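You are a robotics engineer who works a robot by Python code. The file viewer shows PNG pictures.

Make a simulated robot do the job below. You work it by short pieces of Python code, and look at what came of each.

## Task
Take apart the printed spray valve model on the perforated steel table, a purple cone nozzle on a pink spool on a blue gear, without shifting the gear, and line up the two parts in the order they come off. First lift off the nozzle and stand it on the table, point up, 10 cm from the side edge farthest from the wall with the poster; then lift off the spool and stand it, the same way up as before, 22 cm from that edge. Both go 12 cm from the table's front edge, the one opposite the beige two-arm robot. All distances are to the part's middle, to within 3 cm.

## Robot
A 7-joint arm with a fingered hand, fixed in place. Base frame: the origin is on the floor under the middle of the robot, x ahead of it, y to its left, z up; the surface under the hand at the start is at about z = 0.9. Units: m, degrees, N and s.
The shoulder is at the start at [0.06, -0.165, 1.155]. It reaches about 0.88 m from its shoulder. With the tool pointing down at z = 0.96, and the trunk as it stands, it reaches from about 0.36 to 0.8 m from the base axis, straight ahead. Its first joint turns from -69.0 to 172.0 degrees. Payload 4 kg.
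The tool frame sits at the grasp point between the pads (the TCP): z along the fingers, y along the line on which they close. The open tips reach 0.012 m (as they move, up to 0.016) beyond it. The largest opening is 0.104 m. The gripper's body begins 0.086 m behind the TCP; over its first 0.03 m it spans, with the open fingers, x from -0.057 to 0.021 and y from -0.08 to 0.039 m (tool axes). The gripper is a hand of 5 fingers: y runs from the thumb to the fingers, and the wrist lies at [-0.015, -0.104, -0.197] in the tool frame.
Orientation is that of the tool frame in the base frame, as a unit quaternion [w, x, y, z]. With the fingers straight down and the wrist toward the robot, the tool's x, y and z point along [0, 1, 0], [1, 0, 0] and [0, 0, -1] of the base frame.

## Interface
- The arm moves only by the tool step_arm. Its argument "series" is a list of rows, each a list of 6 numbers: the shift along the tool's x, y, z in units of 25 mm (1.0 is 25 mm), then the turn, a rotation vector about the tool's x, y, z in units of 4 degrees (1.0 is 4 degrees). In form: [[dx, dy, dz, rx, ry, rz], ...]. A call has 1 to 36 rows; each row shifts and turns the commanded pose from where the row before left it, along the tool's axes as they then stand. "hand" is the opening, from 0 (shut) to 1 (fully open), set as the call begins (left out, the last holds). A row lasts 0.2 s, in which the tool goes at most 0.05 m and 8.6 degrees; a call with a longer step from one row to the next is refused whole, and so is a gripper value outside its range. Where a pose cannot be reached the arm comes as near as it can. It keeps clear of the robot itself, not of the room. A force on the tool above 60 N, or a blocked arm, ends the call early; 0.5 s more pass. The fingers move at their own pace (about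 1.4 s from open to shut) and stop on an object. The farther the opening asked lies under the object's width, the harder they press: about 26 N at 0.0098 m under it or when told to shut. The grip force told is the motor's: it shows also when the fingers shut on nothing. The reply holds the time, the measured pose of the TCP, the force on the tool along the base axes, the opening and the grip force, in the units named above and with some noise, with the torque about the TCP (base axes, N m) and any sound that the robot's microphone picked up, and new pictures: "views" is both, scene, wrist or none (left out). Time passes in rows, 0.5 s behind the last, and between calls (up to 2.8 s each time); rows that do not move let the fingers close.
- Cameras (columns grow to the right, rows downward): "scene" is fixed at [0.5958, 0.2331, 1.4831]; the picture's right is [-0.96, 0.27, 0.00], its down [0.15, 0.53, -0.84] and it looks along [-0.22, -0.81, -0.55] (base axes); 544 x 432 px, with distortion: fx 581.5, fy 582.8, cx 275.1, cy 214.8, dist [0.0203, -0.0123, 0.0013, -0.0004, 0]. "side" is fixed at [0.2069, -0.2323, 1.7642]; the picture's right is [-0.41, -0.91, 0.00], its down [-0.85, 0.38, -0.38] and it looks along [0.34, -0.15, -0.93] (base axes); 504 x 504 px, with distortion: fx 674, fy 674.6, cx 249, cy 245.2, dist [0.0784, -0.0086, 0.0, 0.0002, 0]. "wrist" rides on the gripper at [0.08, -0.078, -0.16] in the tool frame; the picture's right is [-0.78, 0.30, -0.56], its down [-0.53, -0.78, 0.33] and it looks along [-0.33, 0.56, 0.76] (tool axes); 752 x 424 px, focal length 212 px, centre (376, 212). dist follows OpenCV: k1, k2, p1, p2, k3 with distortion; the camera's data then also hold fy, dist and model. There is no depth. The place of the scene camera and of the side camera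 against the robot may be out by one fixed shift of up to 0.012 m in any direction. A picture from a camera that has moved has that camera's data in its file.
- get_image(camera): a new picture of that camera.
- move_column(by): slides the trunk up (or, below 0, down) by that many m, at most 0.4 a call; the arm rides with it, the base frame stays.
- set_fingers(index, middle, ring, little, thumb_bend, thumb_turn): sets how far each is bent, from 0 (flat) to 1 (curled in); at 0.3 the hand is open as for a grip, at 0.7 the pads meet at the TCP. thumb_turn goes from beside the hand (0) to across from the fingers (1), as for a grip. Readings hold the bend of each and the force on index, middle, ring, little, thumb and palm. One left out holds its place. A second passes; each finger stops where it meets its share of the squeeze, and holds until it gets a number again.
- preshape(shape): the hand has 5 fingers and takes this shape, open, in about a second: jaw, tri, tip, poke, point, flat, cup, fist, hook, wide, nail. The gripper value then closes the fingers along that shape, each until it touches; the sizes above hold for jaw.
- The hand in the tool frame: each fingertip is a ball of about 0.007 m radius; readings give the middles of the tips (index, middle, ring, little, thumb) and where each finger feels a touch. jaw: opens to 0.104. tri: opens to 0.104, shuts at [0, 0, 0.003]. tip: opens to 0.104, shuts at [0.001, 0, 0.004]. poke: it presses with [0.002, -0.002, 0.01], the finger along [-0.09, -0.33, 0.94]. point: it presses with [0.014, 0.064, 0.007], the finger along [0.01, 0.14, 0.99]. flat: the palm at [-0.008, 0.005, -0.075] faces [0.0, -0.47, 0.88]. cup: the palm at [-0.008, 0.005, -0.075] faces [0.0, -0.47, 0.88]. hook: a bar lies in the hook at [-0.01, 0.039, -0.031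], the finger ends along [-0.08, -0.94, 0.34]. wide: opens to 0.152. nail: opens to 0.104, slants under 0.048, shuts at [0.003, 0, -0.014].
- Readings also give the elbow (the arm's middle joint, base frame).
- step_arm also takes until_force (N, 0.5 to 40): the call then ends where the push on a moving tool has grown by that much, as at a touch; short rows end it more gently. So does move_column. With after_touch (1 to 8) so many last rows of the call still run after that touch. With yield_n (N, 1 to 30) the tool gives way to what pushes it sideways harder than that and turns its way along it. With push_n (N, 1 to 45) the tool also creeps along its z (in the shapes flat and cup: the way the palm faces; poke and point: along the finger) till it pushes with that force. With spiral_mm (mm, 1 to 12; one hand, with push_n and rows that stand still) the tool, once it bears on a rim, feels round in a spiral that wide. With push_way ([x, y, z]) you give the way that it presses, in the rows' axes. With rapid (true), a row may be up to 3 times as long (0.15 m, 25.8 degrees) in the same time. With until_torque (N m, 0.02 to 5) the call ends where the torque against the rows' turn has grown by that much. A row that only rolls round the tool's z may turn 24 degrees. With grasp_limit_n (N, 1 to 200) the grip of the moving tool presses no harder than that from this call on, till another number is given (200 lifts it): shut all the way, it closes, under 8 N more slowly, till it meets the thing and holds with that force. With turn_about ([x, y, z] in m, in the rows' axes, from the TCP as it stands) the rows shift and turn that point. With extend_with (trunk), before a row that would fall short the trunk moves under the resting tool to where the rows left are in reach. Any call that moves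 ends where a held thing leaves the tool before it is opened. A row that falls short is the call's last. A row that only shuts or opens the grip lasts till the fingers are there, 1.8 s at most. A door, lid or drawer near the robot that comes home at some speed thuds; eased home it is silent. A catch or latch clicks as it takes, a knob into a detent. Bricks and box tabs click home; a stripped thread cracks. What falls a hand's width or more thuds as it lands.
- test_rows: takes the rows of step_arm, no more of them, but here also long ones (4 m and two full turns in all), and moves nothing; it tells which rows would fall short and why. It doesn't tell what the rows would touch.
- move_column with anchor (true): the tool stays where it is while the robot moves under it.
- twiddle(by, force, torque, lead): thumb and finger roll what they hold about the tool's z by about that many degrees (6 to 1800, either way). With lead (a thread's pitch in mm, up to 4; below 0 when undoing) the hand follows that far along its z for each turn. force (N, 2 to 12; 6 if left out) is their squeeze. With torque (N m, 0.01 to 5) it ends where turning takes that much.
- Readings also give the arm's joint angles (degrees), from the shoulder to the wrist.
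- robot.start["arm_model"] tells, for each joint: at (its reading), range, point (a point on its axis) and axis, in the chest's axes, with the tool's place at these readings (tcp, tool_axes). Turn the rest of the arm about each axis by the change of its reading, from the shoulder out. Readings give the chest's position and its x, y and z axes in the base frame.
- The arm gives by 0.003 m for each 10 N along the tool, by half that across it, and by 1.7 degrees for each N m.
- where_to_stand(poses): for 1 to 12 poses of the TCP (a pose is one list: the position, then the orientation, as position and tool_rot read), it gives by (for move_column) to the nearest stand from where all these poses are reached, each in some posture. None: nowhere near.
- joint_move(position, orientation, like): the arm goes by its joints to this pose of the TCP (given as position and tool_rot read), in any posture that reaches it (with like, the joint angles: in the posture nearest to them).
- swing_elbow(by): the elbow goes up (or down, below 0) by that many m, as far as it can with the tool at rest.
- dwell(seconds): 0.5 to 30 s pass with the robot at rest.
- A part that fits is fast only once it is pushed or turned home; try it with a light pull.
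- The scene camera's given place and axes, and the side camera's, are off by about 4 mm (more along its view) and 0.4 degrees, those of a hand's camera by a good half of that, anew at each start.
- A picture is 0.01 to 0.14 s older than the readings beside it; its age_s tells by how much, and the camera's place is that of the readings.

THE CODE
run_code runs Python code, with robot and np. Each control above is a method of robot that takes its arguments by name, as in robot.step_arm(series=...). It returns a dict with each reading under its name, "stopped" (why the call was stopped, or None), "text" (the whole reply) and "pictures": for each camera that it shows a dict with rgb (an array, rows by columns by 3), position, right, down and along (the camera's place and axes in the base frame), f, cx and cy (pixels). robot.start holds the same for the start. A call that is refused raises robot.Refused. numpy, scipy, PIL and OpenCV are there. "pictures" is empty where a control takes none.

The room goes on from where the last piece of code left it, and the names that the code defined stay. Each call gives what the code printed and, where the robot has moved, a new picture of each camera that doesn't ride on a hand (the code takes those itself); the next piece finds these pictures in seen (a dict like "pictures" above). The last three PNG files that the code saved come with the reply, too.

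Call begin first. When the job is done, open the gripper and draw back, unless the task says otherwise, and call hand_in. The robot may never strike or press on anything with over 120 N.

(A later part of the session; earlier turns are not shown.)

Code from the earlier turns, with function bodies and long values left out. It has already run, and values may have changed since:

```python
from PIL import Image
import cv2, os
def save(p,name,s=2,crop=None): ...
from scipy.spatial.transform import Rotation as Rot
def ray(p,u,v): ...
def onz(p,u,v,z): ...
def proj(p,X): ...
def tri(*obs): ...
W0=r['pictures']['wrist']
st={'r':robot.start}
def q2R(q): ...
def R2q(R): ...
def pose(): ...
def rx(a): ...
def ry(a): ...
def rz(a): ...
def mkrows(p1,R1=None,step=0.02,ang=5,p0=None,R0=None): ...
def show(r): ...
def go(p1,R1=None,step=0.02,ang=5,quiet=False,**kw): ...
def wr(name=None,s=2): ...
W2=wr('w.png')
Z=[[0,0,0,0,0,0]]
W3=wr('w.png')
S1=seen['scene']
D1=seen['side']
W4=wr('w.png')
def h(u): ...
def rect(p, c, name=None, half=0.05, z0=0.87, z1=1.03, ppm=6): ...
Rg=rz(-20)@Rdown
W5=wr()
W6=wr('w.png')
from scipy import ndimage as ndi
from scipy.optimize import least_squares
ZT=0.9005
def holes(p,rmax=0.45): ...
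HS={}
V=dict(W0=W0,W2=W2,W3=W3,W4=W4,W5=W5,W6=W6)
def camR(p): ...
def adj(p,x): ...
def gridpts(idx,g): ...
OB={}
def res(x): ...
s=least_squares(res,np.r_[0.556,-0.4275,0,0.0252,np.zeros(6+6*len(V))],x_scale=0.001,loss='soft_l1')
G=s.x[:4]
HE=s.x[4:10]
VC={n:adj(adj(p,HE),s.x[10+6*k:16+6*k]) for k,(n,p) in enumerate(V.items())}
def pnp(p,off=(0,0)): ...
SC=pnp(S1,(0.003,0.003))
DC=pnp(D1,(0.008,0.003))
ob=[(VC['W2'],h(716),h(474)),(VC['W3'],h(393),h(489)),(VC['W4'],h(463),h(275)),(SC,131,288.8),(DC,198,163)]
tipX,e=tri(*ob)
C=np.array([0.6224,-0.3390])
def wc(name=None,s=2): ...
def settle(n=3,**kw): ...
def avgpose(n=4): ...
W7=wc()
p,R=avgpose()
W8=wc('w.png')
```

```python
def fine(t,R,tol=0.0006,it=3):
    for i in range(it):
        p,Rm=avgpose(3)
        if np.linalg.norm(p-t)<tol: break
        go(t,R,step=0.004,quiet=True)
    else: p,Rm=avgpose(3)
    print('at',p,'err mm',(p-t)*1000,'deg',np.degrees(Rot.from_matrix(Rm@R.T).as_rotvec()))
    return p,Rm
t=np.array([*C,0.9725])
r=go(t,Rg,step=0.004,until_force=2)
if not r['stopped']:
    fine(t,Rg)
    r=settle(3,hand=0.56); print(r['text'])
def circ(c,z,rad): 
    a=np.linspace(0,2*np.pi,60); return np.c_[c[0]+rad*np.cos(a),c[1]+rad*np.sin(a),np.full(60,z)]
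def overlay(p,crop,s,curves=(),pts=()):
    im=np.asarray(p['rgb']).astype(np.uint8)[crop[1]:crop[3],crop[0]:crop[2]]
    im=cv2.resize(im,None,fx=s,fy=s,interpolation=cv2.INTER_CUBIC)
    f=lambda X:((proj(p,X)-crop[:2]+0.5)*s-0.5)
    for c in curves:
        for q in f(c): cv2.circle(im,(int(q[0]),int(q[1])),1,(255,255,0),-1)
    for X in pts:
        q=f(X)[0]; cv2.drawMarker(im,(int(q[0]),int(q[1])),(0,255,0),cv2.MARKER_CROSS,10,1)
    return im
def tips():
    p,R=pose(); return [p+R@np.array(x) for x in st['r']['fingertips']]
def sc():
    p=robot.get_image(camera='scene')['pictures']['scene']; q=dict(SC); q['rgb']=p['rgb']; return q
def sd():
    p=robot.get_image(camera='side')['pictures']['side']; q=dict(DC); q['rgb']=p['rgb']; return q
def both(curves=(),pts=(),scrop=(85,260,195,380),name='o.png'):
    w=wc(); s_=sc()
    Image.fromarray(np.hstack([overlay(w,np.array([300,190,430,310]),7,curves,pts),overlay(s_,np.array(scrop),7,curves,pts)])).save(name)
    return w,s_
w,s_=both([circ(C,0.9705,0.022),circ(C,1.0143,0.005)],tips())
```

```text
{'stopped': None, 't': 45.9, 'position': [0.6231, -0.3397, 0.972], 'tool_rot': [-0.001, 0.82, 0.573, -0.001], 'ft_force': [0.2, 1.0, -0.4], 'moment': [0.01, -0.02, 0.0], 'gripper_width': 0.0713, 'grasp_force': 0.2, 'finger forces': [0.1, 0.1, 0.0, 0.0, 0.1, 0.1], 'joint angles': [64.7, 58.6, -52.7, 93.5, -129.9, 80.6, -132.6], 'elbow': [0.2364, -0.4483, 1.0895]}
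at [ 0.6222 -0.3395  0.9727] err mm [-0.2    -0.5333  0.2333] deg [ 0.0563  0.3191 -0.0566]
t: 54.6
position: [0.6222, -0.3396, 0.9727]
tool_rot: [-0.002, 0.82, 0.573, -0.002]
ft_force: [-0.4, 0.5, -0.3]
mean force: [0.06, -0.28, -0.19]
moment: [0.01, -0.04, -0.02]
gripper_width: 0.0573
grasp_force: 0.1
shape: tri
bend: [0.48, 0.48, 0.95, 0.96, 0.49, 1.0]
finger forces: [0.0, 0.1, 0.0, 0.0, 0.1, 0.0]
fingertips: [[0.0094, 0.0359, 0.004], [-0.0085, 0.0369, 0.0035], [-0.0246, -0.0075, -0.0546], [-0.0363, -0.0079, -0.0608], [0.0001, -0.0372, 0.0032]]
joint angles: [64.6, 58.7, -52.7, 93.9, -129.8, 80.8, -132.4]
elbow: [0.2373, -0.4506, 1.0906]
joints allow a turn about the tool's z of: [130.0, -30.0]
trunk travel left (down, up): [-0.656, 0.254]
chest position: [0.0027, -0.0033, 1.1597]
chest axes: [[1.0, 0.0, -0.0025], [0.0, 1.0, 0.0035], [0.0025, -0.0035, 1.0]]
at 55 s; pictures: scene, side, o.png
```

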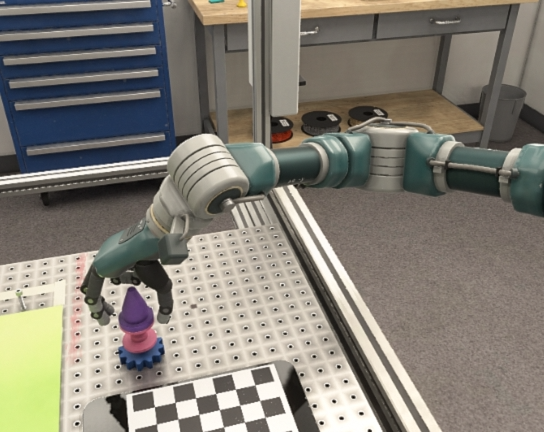

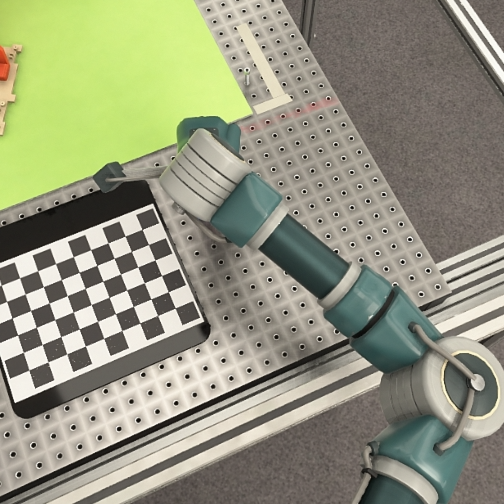

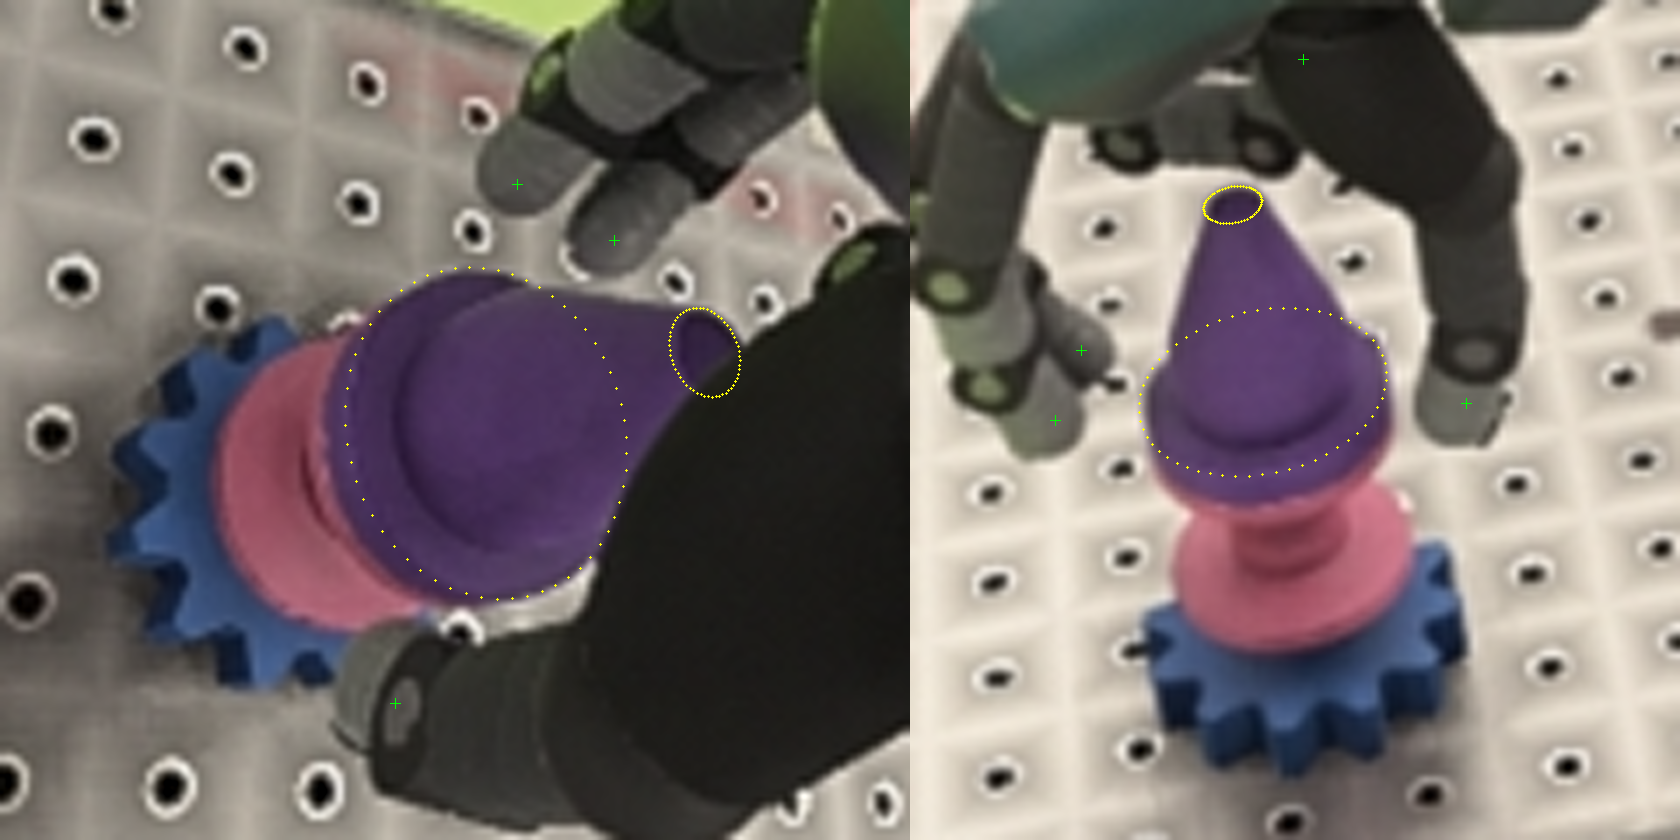

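```python
r=robot.step_arm(series=[[0,-0.04,0,0,0,0]]+Z*2); st['r']=r
r=settle(3,hand=0.50,grasp_limit_n=5); show(r)
r=settle(8,hand=0.2,grasp_limit_n=5); print(r['text'])
w,s_=both([circ(C,0.9705,0.022),circ(C,1.0143,0.005)],tips())
```

```text
{'stopped': None, 't': 56.3, 'position': [0.621, -0.3381, 0.9721], 'tool_rot': [-0.002, 0.82, 0.573, -0.002], 'ft_force': [0.0, 0.1, -0.3], 'moment': [0.02, -0.03, -0.01], 'gripper_width': 0.0521, 'grasp_force': 0.1, 'finger forces': [0.1, 0.1, 0.1, 0.0, 0.0, 0.0], 'joint angles': [64.5, 58.9, -52.7, 94.3, -129.8, 80.9, -132.1], 'elbow': [0.2358, -0.4469, 1.0921]}
t: 58.5
position: [0.621, -0.3381, 0.9721]
tool_rot: [-0.002, 0.82, 0.573, -0.002]
ft_force: [0.5, 0.2, 0.3]
mean force: [0.09, 0.03, 0.2]
moment: [0.03, 0.01, -0.02]
gripper_width: 0.0371
grasp_force: 5.1
shape: tri
bend: [0.56, 0.56, 1.0, 1.0, 0.55, 1.0]
finger forces: [2.2, 3.0, 0.0, 0.0, 5.0, 0.0]
fingertips: [[0.0082, 0.0254, 0.0042], [-0.009, 0.0258, 0.0043], [-0.0253, -0.0059, -0.0649], [-0.0378, -0.0053, -0.0687], [-0.0001, -0.0281, 0.0031]]
touch: [[0.0055, 0.019, 0.0042], [-0.0079, 0.0203, 0.0041], -, -, [-0.0004, -0.0217, 0.0032]]
joint angles: [64.5, 58.9, -52.7, 94.3, -129.8, 80.9, -132.1]
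elbow: [0.2358, -0.4469, 1.0921]
joints allow a turn about the tool's z of: [130.0, -30.0]
trunk travel left (down, up): [-0.656, 0.254]
chest position: [0.0027, -0.0033, 1.1597]
chest axes: [[1.0, 0.0, -0.0025], [0.0, 1.0, 0.0035], [0.0025, -0.0035, 1.0]]
at 59 s; pictures: scene, side, o.png
```

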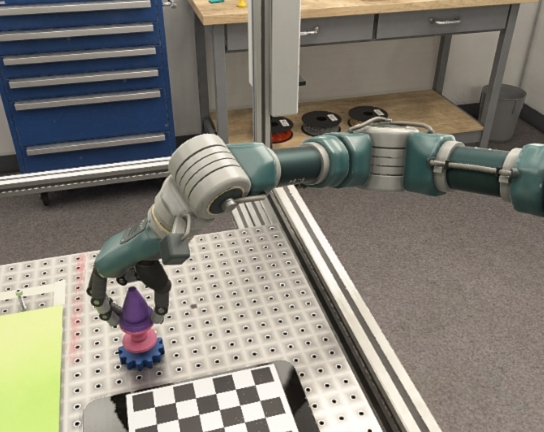

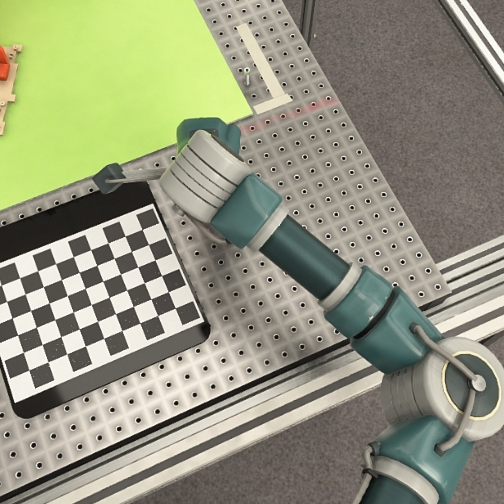

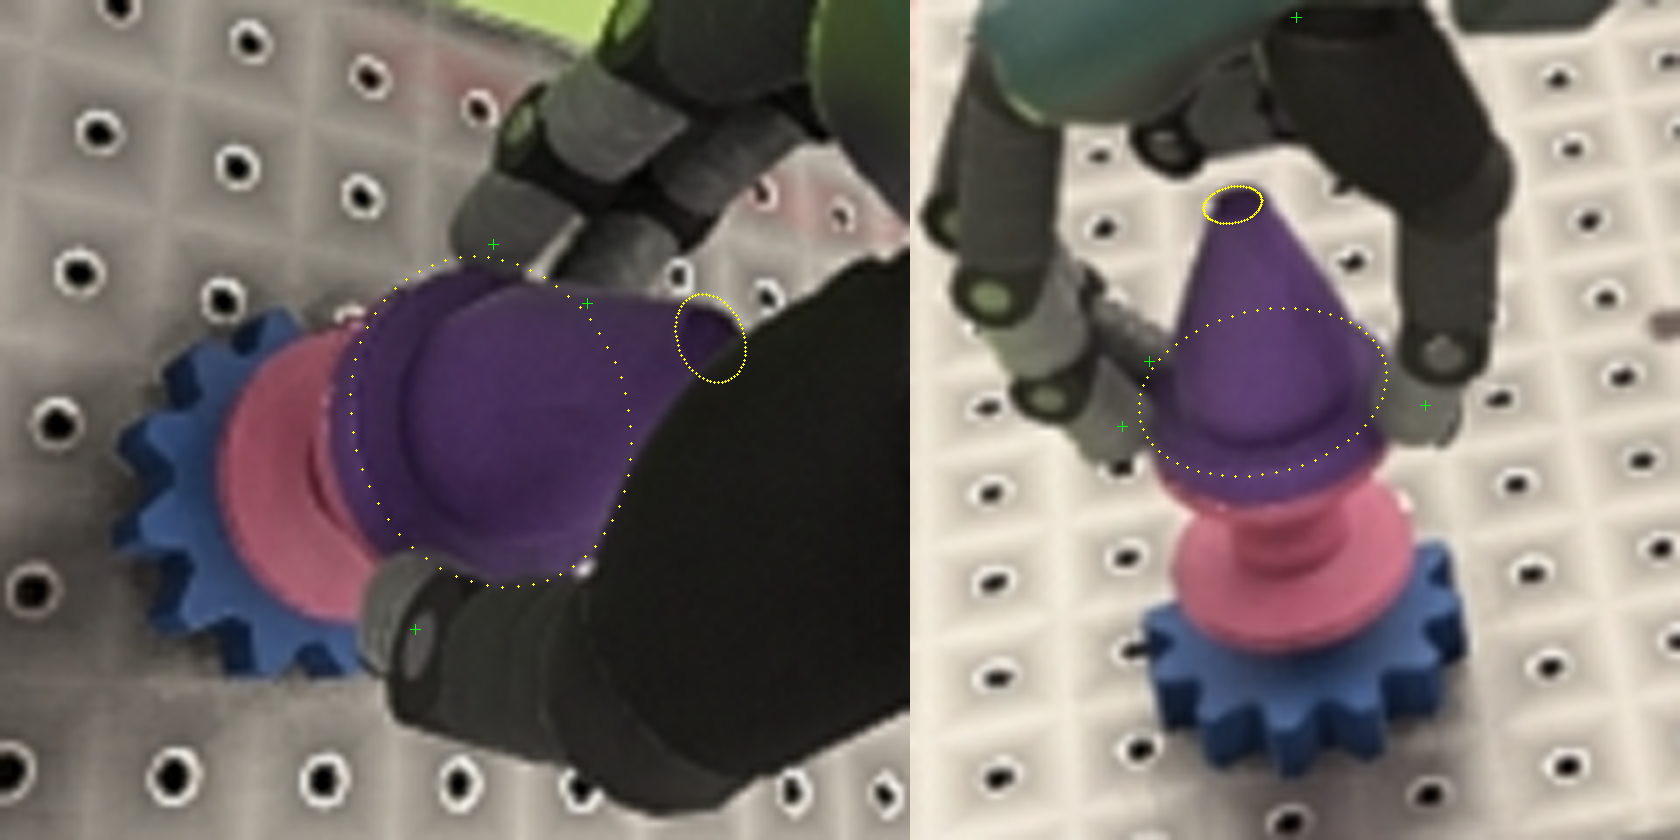

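```python
def up(dz,step=0.002,**kw):
    p,R=pose(); n=int(np.ceil(abs(dz)/step)); d=R.T@np.array([0,0,dz/n])/0.025
    r=robot.step_arm(series=[[float(d[0]),float(d[1]),float(d[2]),0,0,0]]*n,**kw); st['r']=r; return r
r=up(0.008,0.001,until_force=4); print(r['text'])
w,s_=both([circ(C,0.9628,0.022),circ(C,0.9306,0.022)])
```

```text
t: 60.4
position: [0.6201, -0.3378, 0.9812]
tool_rot: [-0.002, 0.82, 0.573, -0.002]
ft_force: [0.5, -1.3, -0.3]
moment: [-0.01, 0.0, 0.01]
gripper_width: 0.0371
grasp_force: 5.1
shape: tri
bend: [0.56, 0.56, 1.0, 1.0, 0.55, 1.0]
finger forces: [2.1, 3.0, 0.1, 0.0, 5.0, 0.0]
fingertips: [[0.0082, 0.0254, 0.0042], [-0.009, 0.0258, 0.0043], [-0.0253, -0.0059, -0.0649], [-0.0378, -0.0053, -0.0687], [-0.0001, -0.0281, 0.0031]]
touch: [[0.0062, 0.0201, 0.0043], [-0.0075, 0.0212, 0.0037], -, -, [-0.0009, -0.0225, 0.0034]]
joint angles: [65.4, 58.8, -52.5, 94.3, -129.4, 81.8, -132.5]
elbow: [0.2379, -0.4439, 1.0921]
joints allow a turn about the tool's z of: [130.0, -30.0]
trunk travel left (down, up): [-0.656, 0.254]
chest position: [0.0028, -0.0032, 1.1597]
chest axes: [[1.0, 0.0, -0.0026], [0.0, 1.0, 0.0035], [0.0026, -0.0035, 1.0]]
at 60 s; pictures: scene, side, o.png
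```

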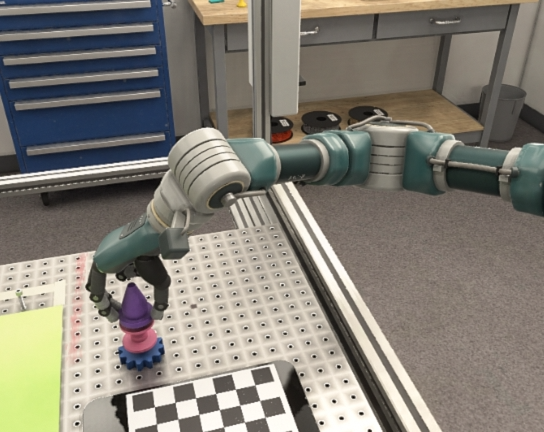

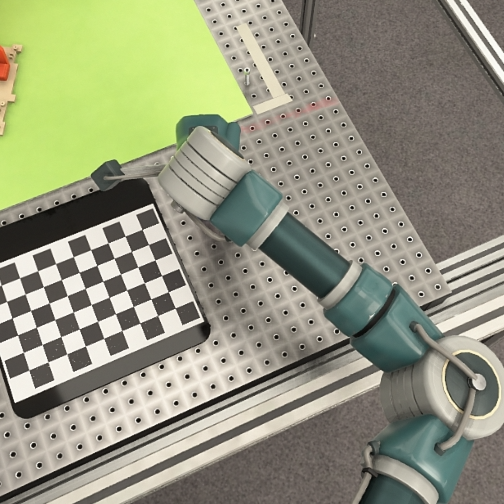

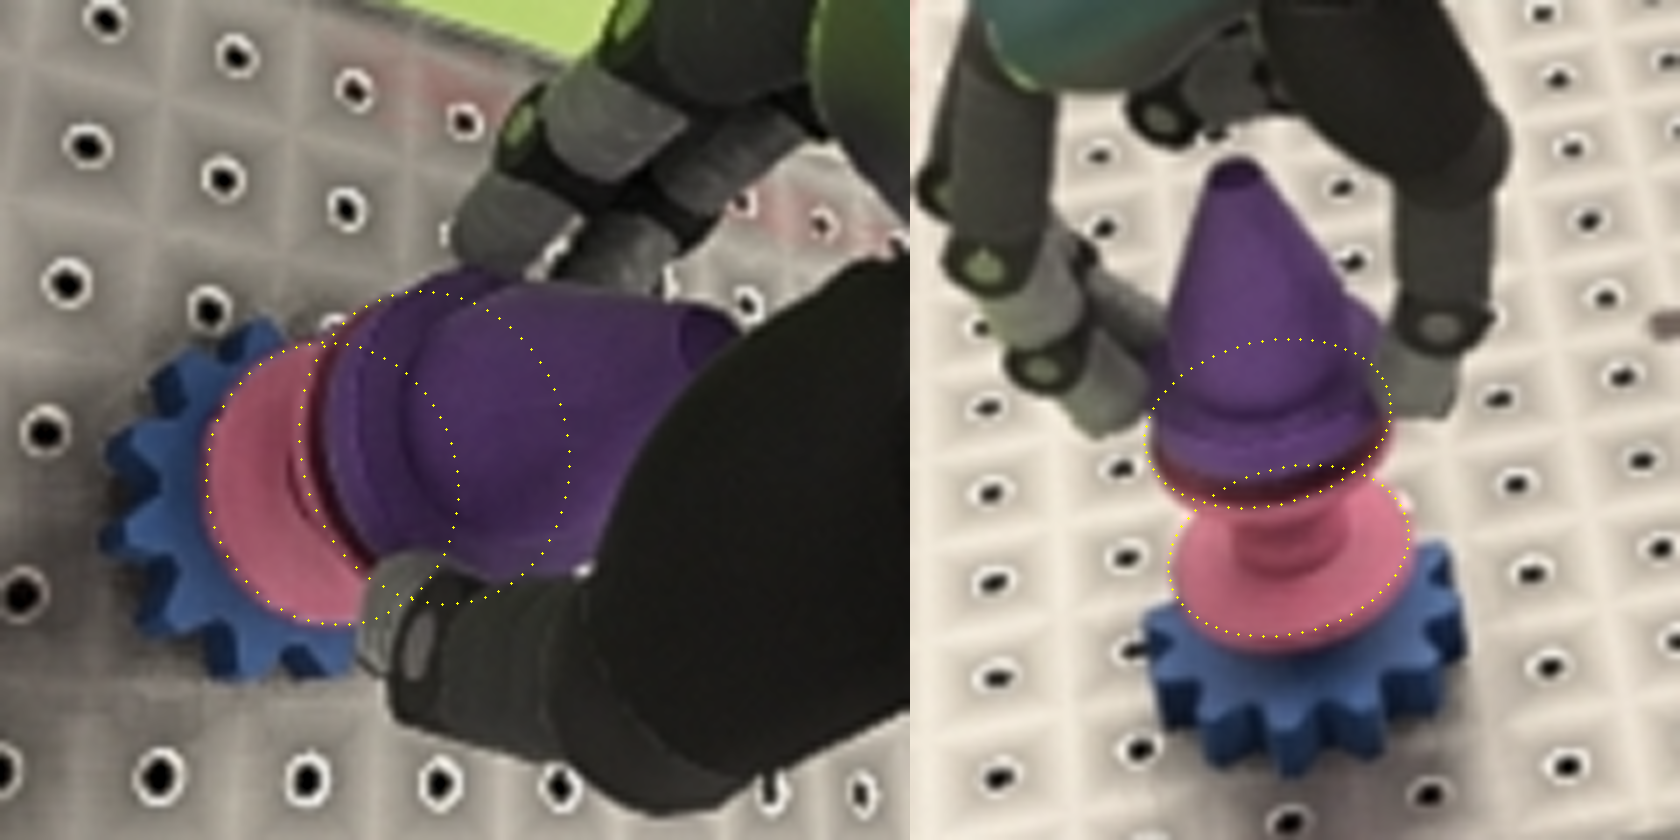

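```python
r=up(0.02,0.002,until_force=4); show(r)
if not r['stopped']:
    r=up(0.035,0.004,until_force=4); show(r)
w,s_=both([circ(C,0.9628,0.022),circ(C,0.9306,0.022)],scrop=(80,240,190,360))
```

```text
{'stopped': None, 't': 62.9, 'position': [0.6204, -0.3367, 1.0011], 'tool_rot': [-0.004, 0.819, 0.574, -0.002], 'ft_force': [0.0, 0.2, 0.2], 'moment': [0.0, 0.0, -0.01], 'gripper_width': 0.0371, 'grasp_force': 5.2, 'finger forces': [2.1, 3.0, 0.0, 0.1, 4.9, 0.0], 'joint angles': [67.6, 58.4, -52.0, 93.9, -128.4, 84.0, -133.5], 'elbow': [0.2425, -0.4474, 1.0984]}
{'stopped': None, 't': 65.2, 'position': [0.6208, -0.3373, 1.0366], 'tool_rot': [-0.004, 0.819, 0.574, -0.001], 'ft_force': [-0.3, -0.4, -0.7], 'moment': [-0.02, -0.01, -0.03], 'gripper_width': 0.0371, 'grasp_force': 4.6, 'finger forces': [2.1, 3.0, 0.0, 0.0, 5.0, 0.0], 'joint angles': [71.8, 57.5, -51.2, 92.9, -126.8, 88.1, -135.2], 'elbow': [0.2494, -0.4433, 1.1126]}
at 65 s; pictures: scene, side, o.png
```

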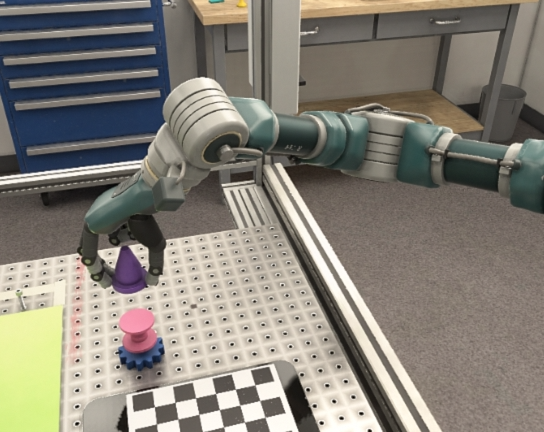

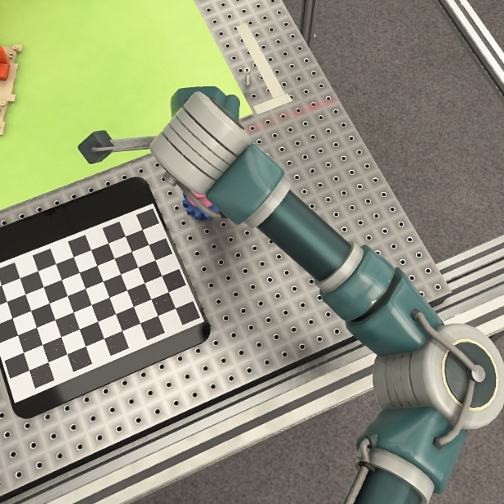

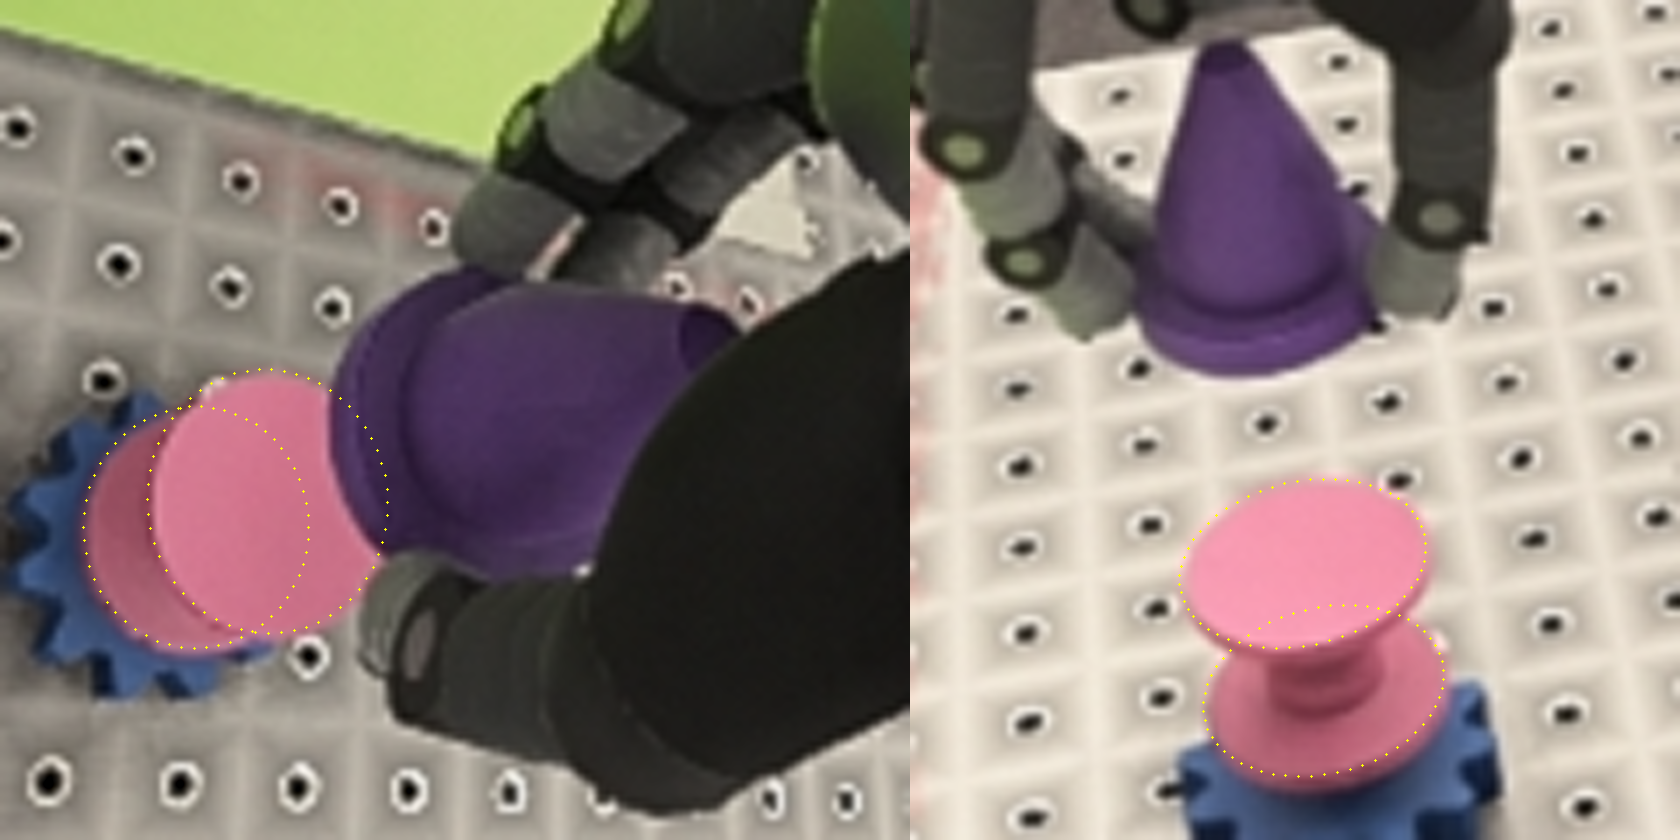

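```python
TN=np.array([0.4818,-0.4935]); TS=np.array([0.4818,-0.3735])
print(robot.test_rows(series=mkrows([*TN,1.03],Rg))['text'])
r=go([*TN,1.03],Rg,step=0.012)
r=go([*TN,0.925],Rg,step=0.008)
r=go([*TN,0.905],Rg,step=0.001,until_force=1.8); print(r['text'])
w,s_=both([circ(TN,ZT,0.022),circ(TN,ZT+0.0515,0.005)],scrop=(165,195,275,315))
```

```text
every row is in reach
fingertips at the last pose, as now bent (base frame): [[0.508, -0.496, 1.026], [0.503, -0.513, 1.026], [0.468, -0.517, 1.094], [0.464, -0.528, 1.099], [0.456, -0.486, 1.027]]
{'stopped': None, 't': 69.3, 'position': [0.4822, -0.4961, 1.0295], 'tool_rot': [0.0, 0.819, 0.574, -0.004], 'ft_force': [-0.2, -0.7, 0.2], 'moment': [0.0, 0.01, 0.01], 'gripper_width': 0.0368, 'grasp_force': 4.9, 'finger forces': [2.5, 3.1, 0.1, 0.0, 5.2, 0.0], 'joint angles': [58.6, 92.9, -48.2, 102.6, -105.8, 68.4, -147.5], 'elbow': [0.0654, -0.503, 1.1733]}
{'stopped': None, 't': 72.4, 'position': [0.4811, -0.4924, 0.9256], 'tool_rot': [0.0, 0.818, 0.575, 0.001], 'ft_force': [-0.4, 0.2, 0.1], 'moment': [0.01, 0.01, -0.03], 'gripper_width': 0.0363, 'grasp_force': 4.9, 'finger forces': [2.0, 3.2, 0.0, 0.1, 4.9, 0.0], 'joint angles': [49.2, 94.0, -57.7, 104.0, -113.1, 50.6, -139.2], 'elbow': [0.0611, -0.5009, 1.1707]}
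{'stopped': "stopped in row 14: the force on the tool changed by as much as was asked; the commanded pose now lies on the row's line, as far along as the tool got", 't': 75.8, 'position': [0.482, -0.4926, 0.9122], 'tool_rot': [-0.001, 0.819, 0.574, 0.001], 'ft_force': [0.3, 0.4, 0.6], 'moment': [0.02, -0.01, -0.02], 'gripper_width': 0.0363, 'grasp_force': 4.6, 'finger forces': [2.1, 3.0, 0.0, 0.0, 5.1, 0.0], 'joint angles': [48.2, 93.4, -58.6, 103.6, -114.5, 49.0, -138.1], 'elbow': [0.0646, -0.5047, 1.1689]}
t: 75.8
position: [0.482, -0.4926, 0.9122]
tool_rot: [-0.001, 0.819, 0.574, 0.001]
ft_force: [0.3, 0.4, 0.6]
moment: [0.02, -0.01, -0.02]
gripper_width: 0.0363
grasp_force: 4.6
shape: tri
bend: [0.56, 0.56, 1.0, 1.0, 0.55, 1.0]
finger forces: [2.1, 3.0, 0.0, 0.0, 5.1, 0.0]
fingertips: [[0.0082, 0.0254, 0.0042], [-0.009, 0.0258, 0.0043], [-0.0247, -0.0053, -0.064], [-0.0378, -0.0053, -0.0687], [-0.0001, -0.0281, 0.0031]]
touch: [[0.006, 0.0201, 0.0051], [-0.0074, 0.021, 0.0033], -, -, [-0.0004, -0.0233, 0.0041]]
joint angles: [48.2, 93.4, -58.6, 103.6, -114.5, 49.0, -138.1]
elbow: [0.0646, -0.5047, 1.1689]
joints allow a turn about the tool's z of: [330.0, -10.0]
trunk travel left (down, up): [-0.656, 0.254]
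chest position: [-0.0001, -0.0051, 1.1609]
chest axes: [[1.0, 0.0, -0.0012], [0.0, 1.0, 0.0043], [0.0012, -0.0043, 1.0]]
stopped in row 14: the force on the tool changed by as much as was asked; the commanded pose now lies on the row's line, as far along as the tool got
at 76 s; pictures: scene, side, o.png
```

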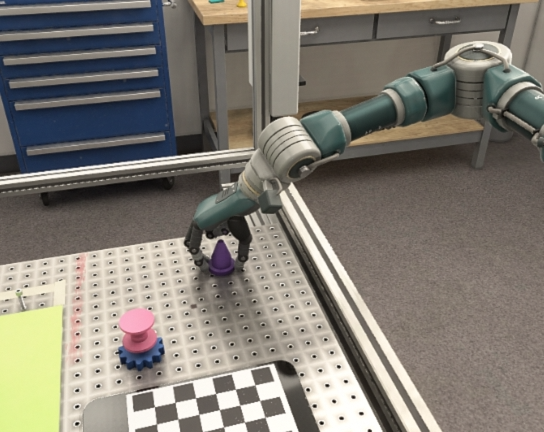

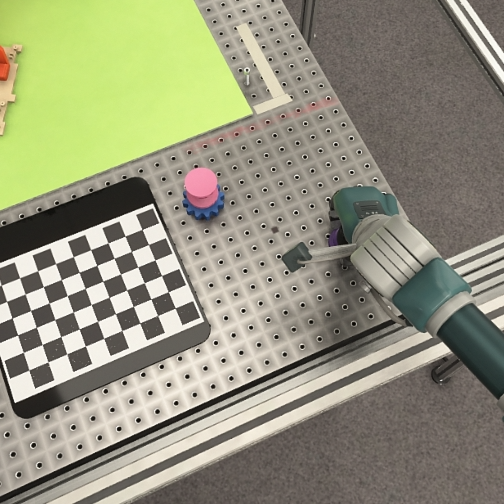

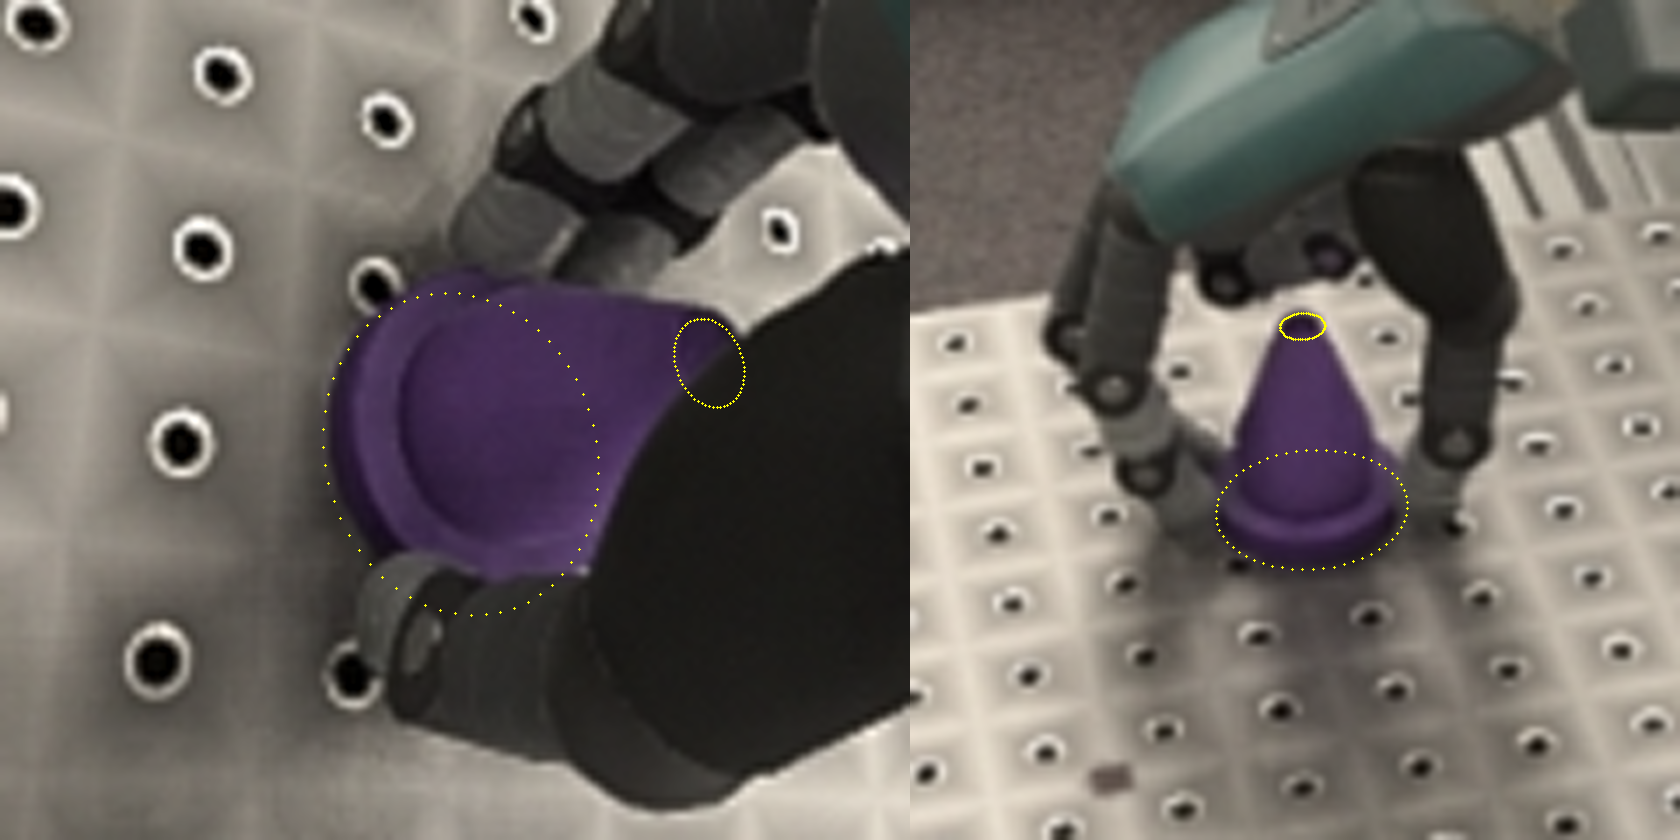

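```python
r=settle(3,hand=0.33,grasp_limit_n=1); show(r)
r=settle(3,hand=0.42); show(r)
r=settle(3,hand=0.55); show(r)
r=up(0.004,0.002); r=settle(2,hand=0.68)
r=up(0.09,0.008,until_force=3); show(r)
w,s_=both([circ(TN,ZT,0.022),circ(TN,ZT+0.0515,0.005)],scrop=(165,195,275,315))
```

```text
{'stopped': None, 't': 76.9, 'position': [0.482, -0.4925, 0.9124], 'tool_rot': [-0.001, 0.819, 0.574, 0.001], 'ft_force': [-0.8, 0.7, 0.8], 'moment': [-0.02, -0.01, 0.03], 'gripper_width': 0.0363, 'grasp_force': 1.6, 'finger forces': [1.4, 1.1, 0.0, 0.1, 2.0, 0.0], 'joint angles': [48.2, 93.4, -58.6, 103.7, -114.5, 49.0, -138.0], 'elbow': [0.0634, -0.5061, 1.1734]}
{'stopped': None, 't': 78.2, 'position': [0.482, -0.4926, 0.9124], 'tool_rot': [-0.001, 0.819, 0.574, 0.001], 'ft_force': [-0.1, -0.5, -0.2], 'moment': [0.01, -0.01, 0.0], 'gripper_width': 0.043, 'grasp_force': 0.0, 'finger forces': [0.1, 0.1, 0.0, 0.0, 0.0, 0.0], 'joint angles': [48.2, 93.4, -58.6, 103.7, -114.5, 49.0, -138.1], 'elbow': [0.0634, -0.5061, 1.1734]}
{'stopped': None, 't': 79.3, 'position': [0.482, -0.4926, 0.9122], 'tool_rot': [-0.001, 0.819, 0.574, 0.001], 'ft_force': [-0.4, -0.4, -0.1], 'moment': [0.0, -0.01, 0.02], 'gripper_width': 0.0591, 'grasp_force': 0.0, 'finger forces': [0.0, 0.0, 0.0, 0.1, 0.0, 0.1], 'joint angles': [48.2, 93.4, -58.6, 103.7, -114.5, 49.0, -138.1], 'elbow': [0.0644, -0.5068, 1.1719]}
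{'stopped': None, 't': 84.9, 'position': [0.4798, -0.4908, 1.0065], 'tool_rot': [0.0, 0.819, 0.574, 0.001], 'ft_force': [0.7, 1.0, -0.6], 'moment': [-0.01, -0.01, -0.01], 'gripper_width': 0.0729, 'grasp_force': 0.1, 'finger forces': [0.0, 0.0, 0.0, 0.1, 0.0, 0.0], 'joint angles': [54.1, 94.4, -48.6, 104.1, -106.5, 63.2, -145.1], 'elbow': [0.0574, -0.5065, 1.1755]}
at 85 s; pictures: scene, side, o.png
```

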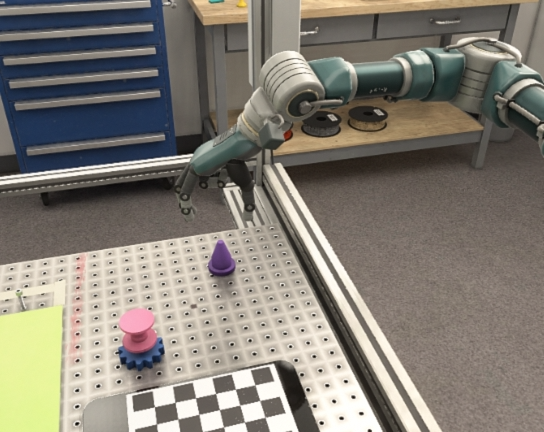

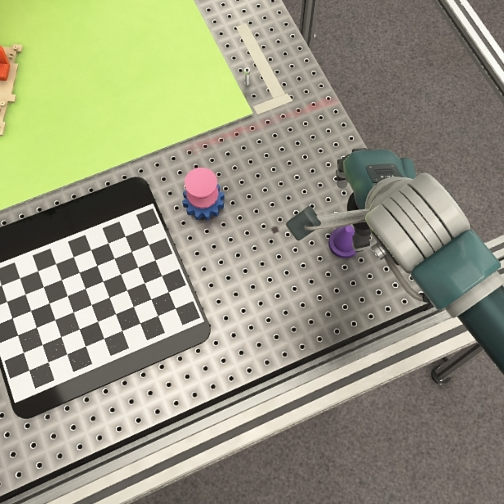

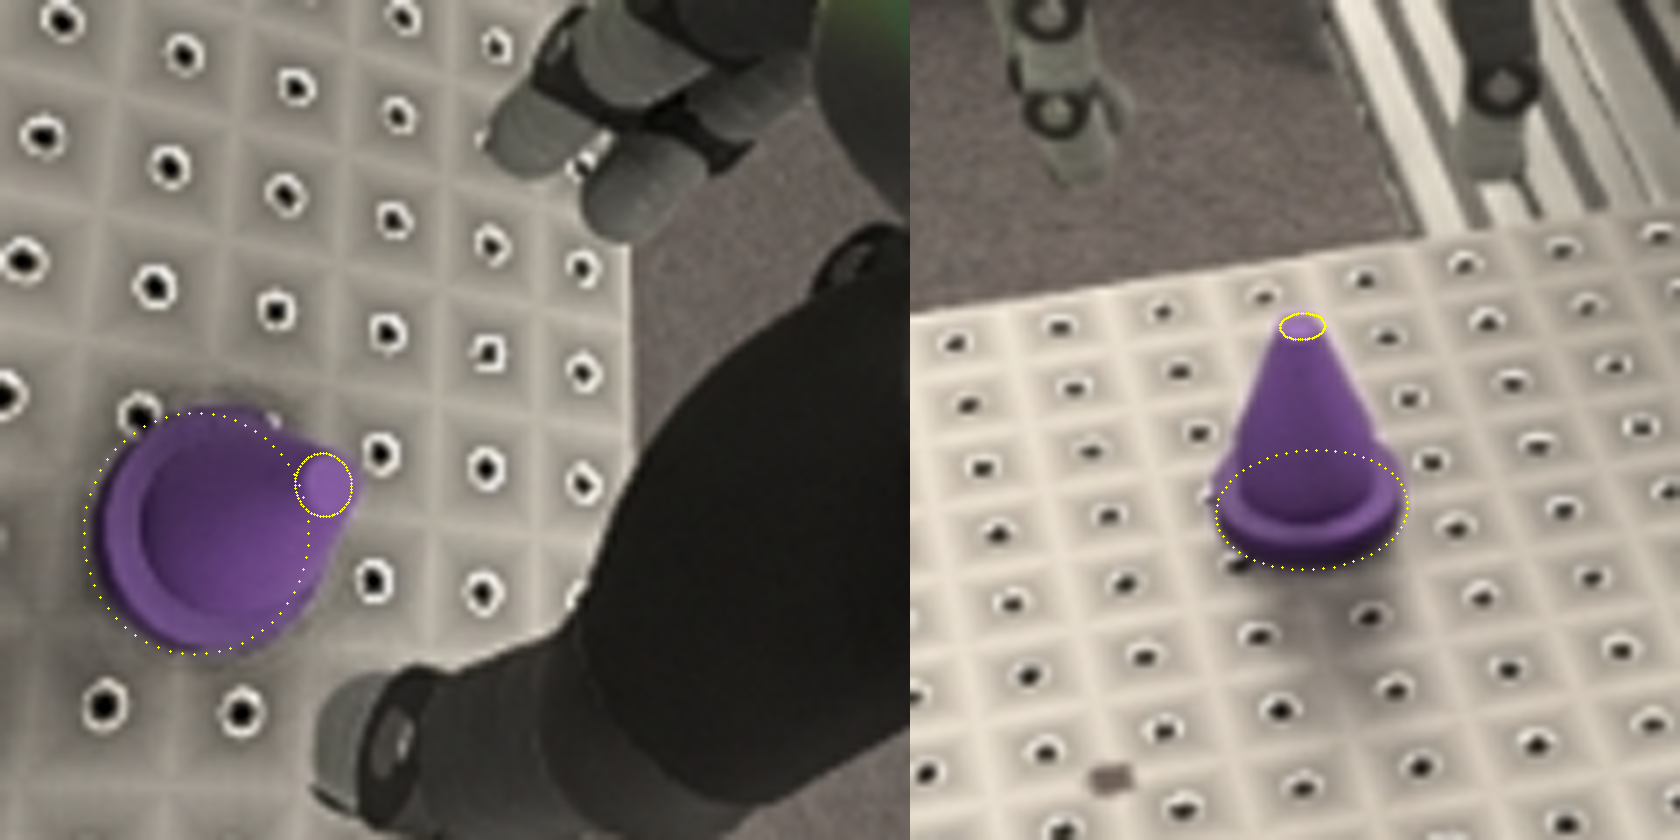

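```python
CS=np.array([0.6220,-0.3388])
r=go([*TN,1.03],Rg,quiet=True)
r=go([*CS,1.03],Rg,step=0.015)
r=go([*CS,0.985],Rg,step=0.006,until_force=2.5)
t=np.array([*CS,0.9636])
r=go(t,Rg,step=0.004,until_force=2.5)
if not r['stopped']:
    fine(t,Rg)
    r=settle(3,hand=0.52,grasp_limit_n=5); print(r['text'])
w,s_=both([circ(C,0.9628,0.022),circ(C,0.9306,0.022)],tips())
```

```text
{'stopped': None, 't': 89.0, 'position': [0.6243, -0.3388, 1.0302], 'tool_rot': [-0.001, 0.819, 0.574, 0.001], 'ft_force': [0.0, -0.3, -1.0], 'moment': [0.02, -0.01, 0.01], 'gripper_width': 0.0729, 'grasp_force': 0.1, 'finger forces': [0.0, 0.0, 0.0, 0.0, 0.1, 0.0], 'joint angles': [69.2, 56.5, -48.2, 92.5, -128.6, 88.2, -136.2], 'elbow': [0.2539, -0.4401, 1.1018]}
{'stopped': None, 't': 91.2, 'position': [0.6198, -0.3378, 0.9848], 'tool_rot': [0.003, 0.819, 0.574, -0.003], 'ft_force': [0.0, -0.2, 0.7], 'moment': [0.02, 0.02, -0.02], 'gripper_width': 0.0729, 'grasp_force': 0.1, 'finger forces': [0.0, 0.1, 0.1, 0.0, 0.1, 0.0], 'joint angles': [64.0, 57.9, -49.7, 94.3, -130.6, 83.3, -133.7], 'elbow': [0.2387, -0.4439, 1.0881]}
{'stopped': None, 't': 92.8, 'position': [0.623, -0.3383, 0.9639], 'tool_rot': [-0.002, 0.819, 0.573, 0.001], 'ft_force': [-0.4, -0.3, 0.3], 'moment': [-0.01, -0.04, 0.01], 'gripper_width': 0.0729, 'grasp_force': 0.0, 'finger forces': [0.0, 0.0, 0.1, 0.1, 0.1, 0.0], 'joint angles': [61.8, 58.1, -50.2, 93.8, -131.3, 80.4, -132.9], 'elbow': [0.2363, -0.4464, 1.0814]}
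at [ 0.6217 -0.3387  0.9634] err mm [-0.3     0.1    -0.1667] deg [-0.1314  0.1877  0.0497]
t: 102.0
position: [0.6217, -0.3387, 0.9634]
tool_rot: [0.0, 0.819, 0.574, -0.002]
ft_force: [-0.4, -0.6, -0.4]
mean force: [0.12, 0.08, -0.03]
moment: [0.02, 0.01, -0.03]
gripper_width: 0.054
grasp_force: 0.1
shape: tri
bend: [0.49, 0.49, 0.95, 0.96, 0.47, 1.0]
finger forces: [0.0, 0.0, 0.1, 0.0, 0.0, 0.0]
fingertips: [[0.0085, 0.035, 0.0045], [-0.0092, 0.0336, 0.004], [-0.025, -0.0073, -0.0551], [-0.0361, -0.0075, -0.0604], [0.0003, -0.0357, 0.0026]]
joint angles: [61.9, 58.0, -50.4, 93.9, -131.5, 80.7, -132.8]
elbow: [0.2365, -0.4452, 1.0817]
joints allow a turn about the tool's z of: [130.0, -30.0]
trunk travel left (down, up): [-0.656, 0.254]
chest position: [0.0026, -0.0042, 1.1607]
chest axes: [[1.0, 0.0, -0.0025], [0.0, 1.0, 0.0035], [0.0025, -0.0035, 1.0]]
at 102 s; pictures: scene, side, o.png
```

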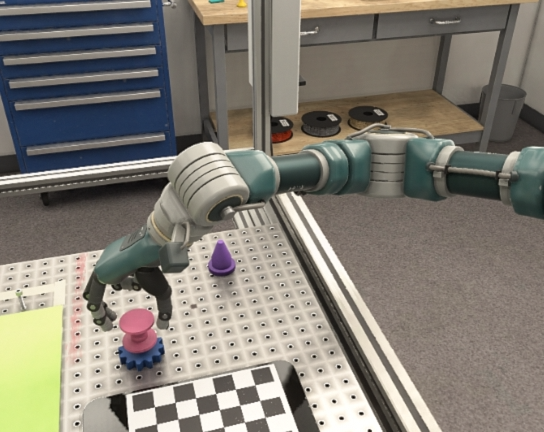

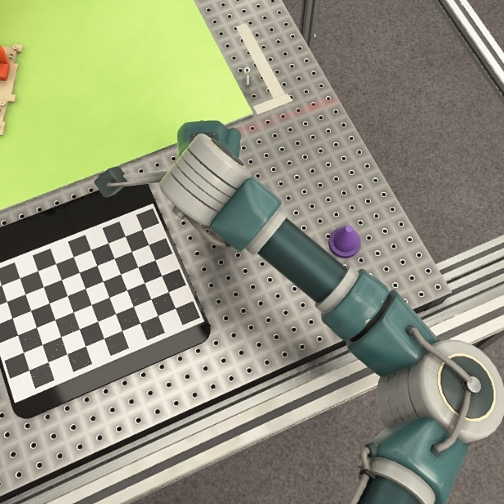

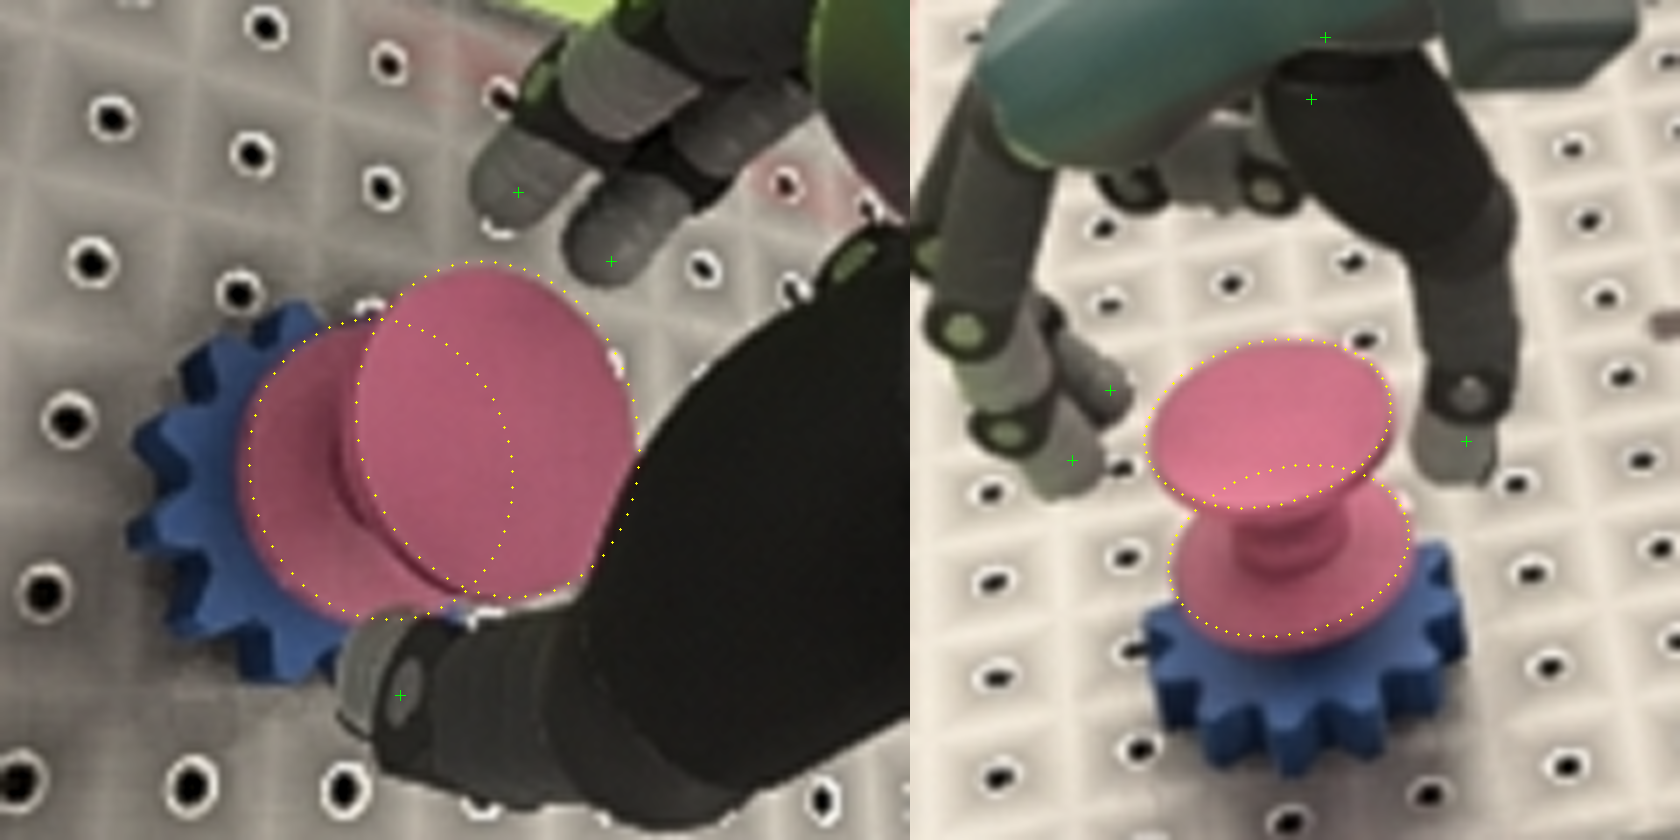

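```python
r=settle(8,hand=0.2,grasp_limit_n=5); print(r['text'])
w,s_=both([circ(C,0.9628,0.022),circ(C,0.9306,0.022)],tips())
```

```text
t: 104.2
position: [0.6217, -0.3387, 0.9634]
tool_rot: [0.0, 0.819, 0.574, -0.002]
ft_force: [-0.4, -0.8, 0.5]
mean force: [0.09, 0.02, 0.06]
moment: [0.01, -0.02, -0.03]
gripper_width: 0.0357
grasp_force: 4.9
shape: tri
bend: [0.56, 0.56, 1.0, 1.0, 0.55, 1.0]
finger forces: [2.7, 3.1, 0.0, 0.0, 5.4, 0.0]
fingertips: [[0.0085, 0.0252, 0.0049], [-0.0096, 0.026, 0.0035], [-0.0248, -0.0051, -0.0633], [-0.0375, -0.0059, -0.0685], [0.0005, -0.028, 0.0025]]
touch: [[0.0059, 0.02, 0.0034], [-0.007, 0.02, 0.0045], -, -, [-0.0009, -0.0215, 0.003]]
joint angles: [61.9, 58.0, -50.4, 93.9, -131.5, 80.7, -132.8]
elbow: [0.2365, -0.4452, 1.0817]
joints allow a turn about the tool's z of: [130.0, -30.0]
trunk travel left (down, up): [-0.656, 0.254]
chest position: [0.0026, -0.0042, 1.1607]
chest axes: [[1.0, 0.0, -0.0025], [0.0, 1.0, 0.0035], [0.0025, -0.0035, 1.0]]
at 104 s; pictures: scene, side, o.png
```

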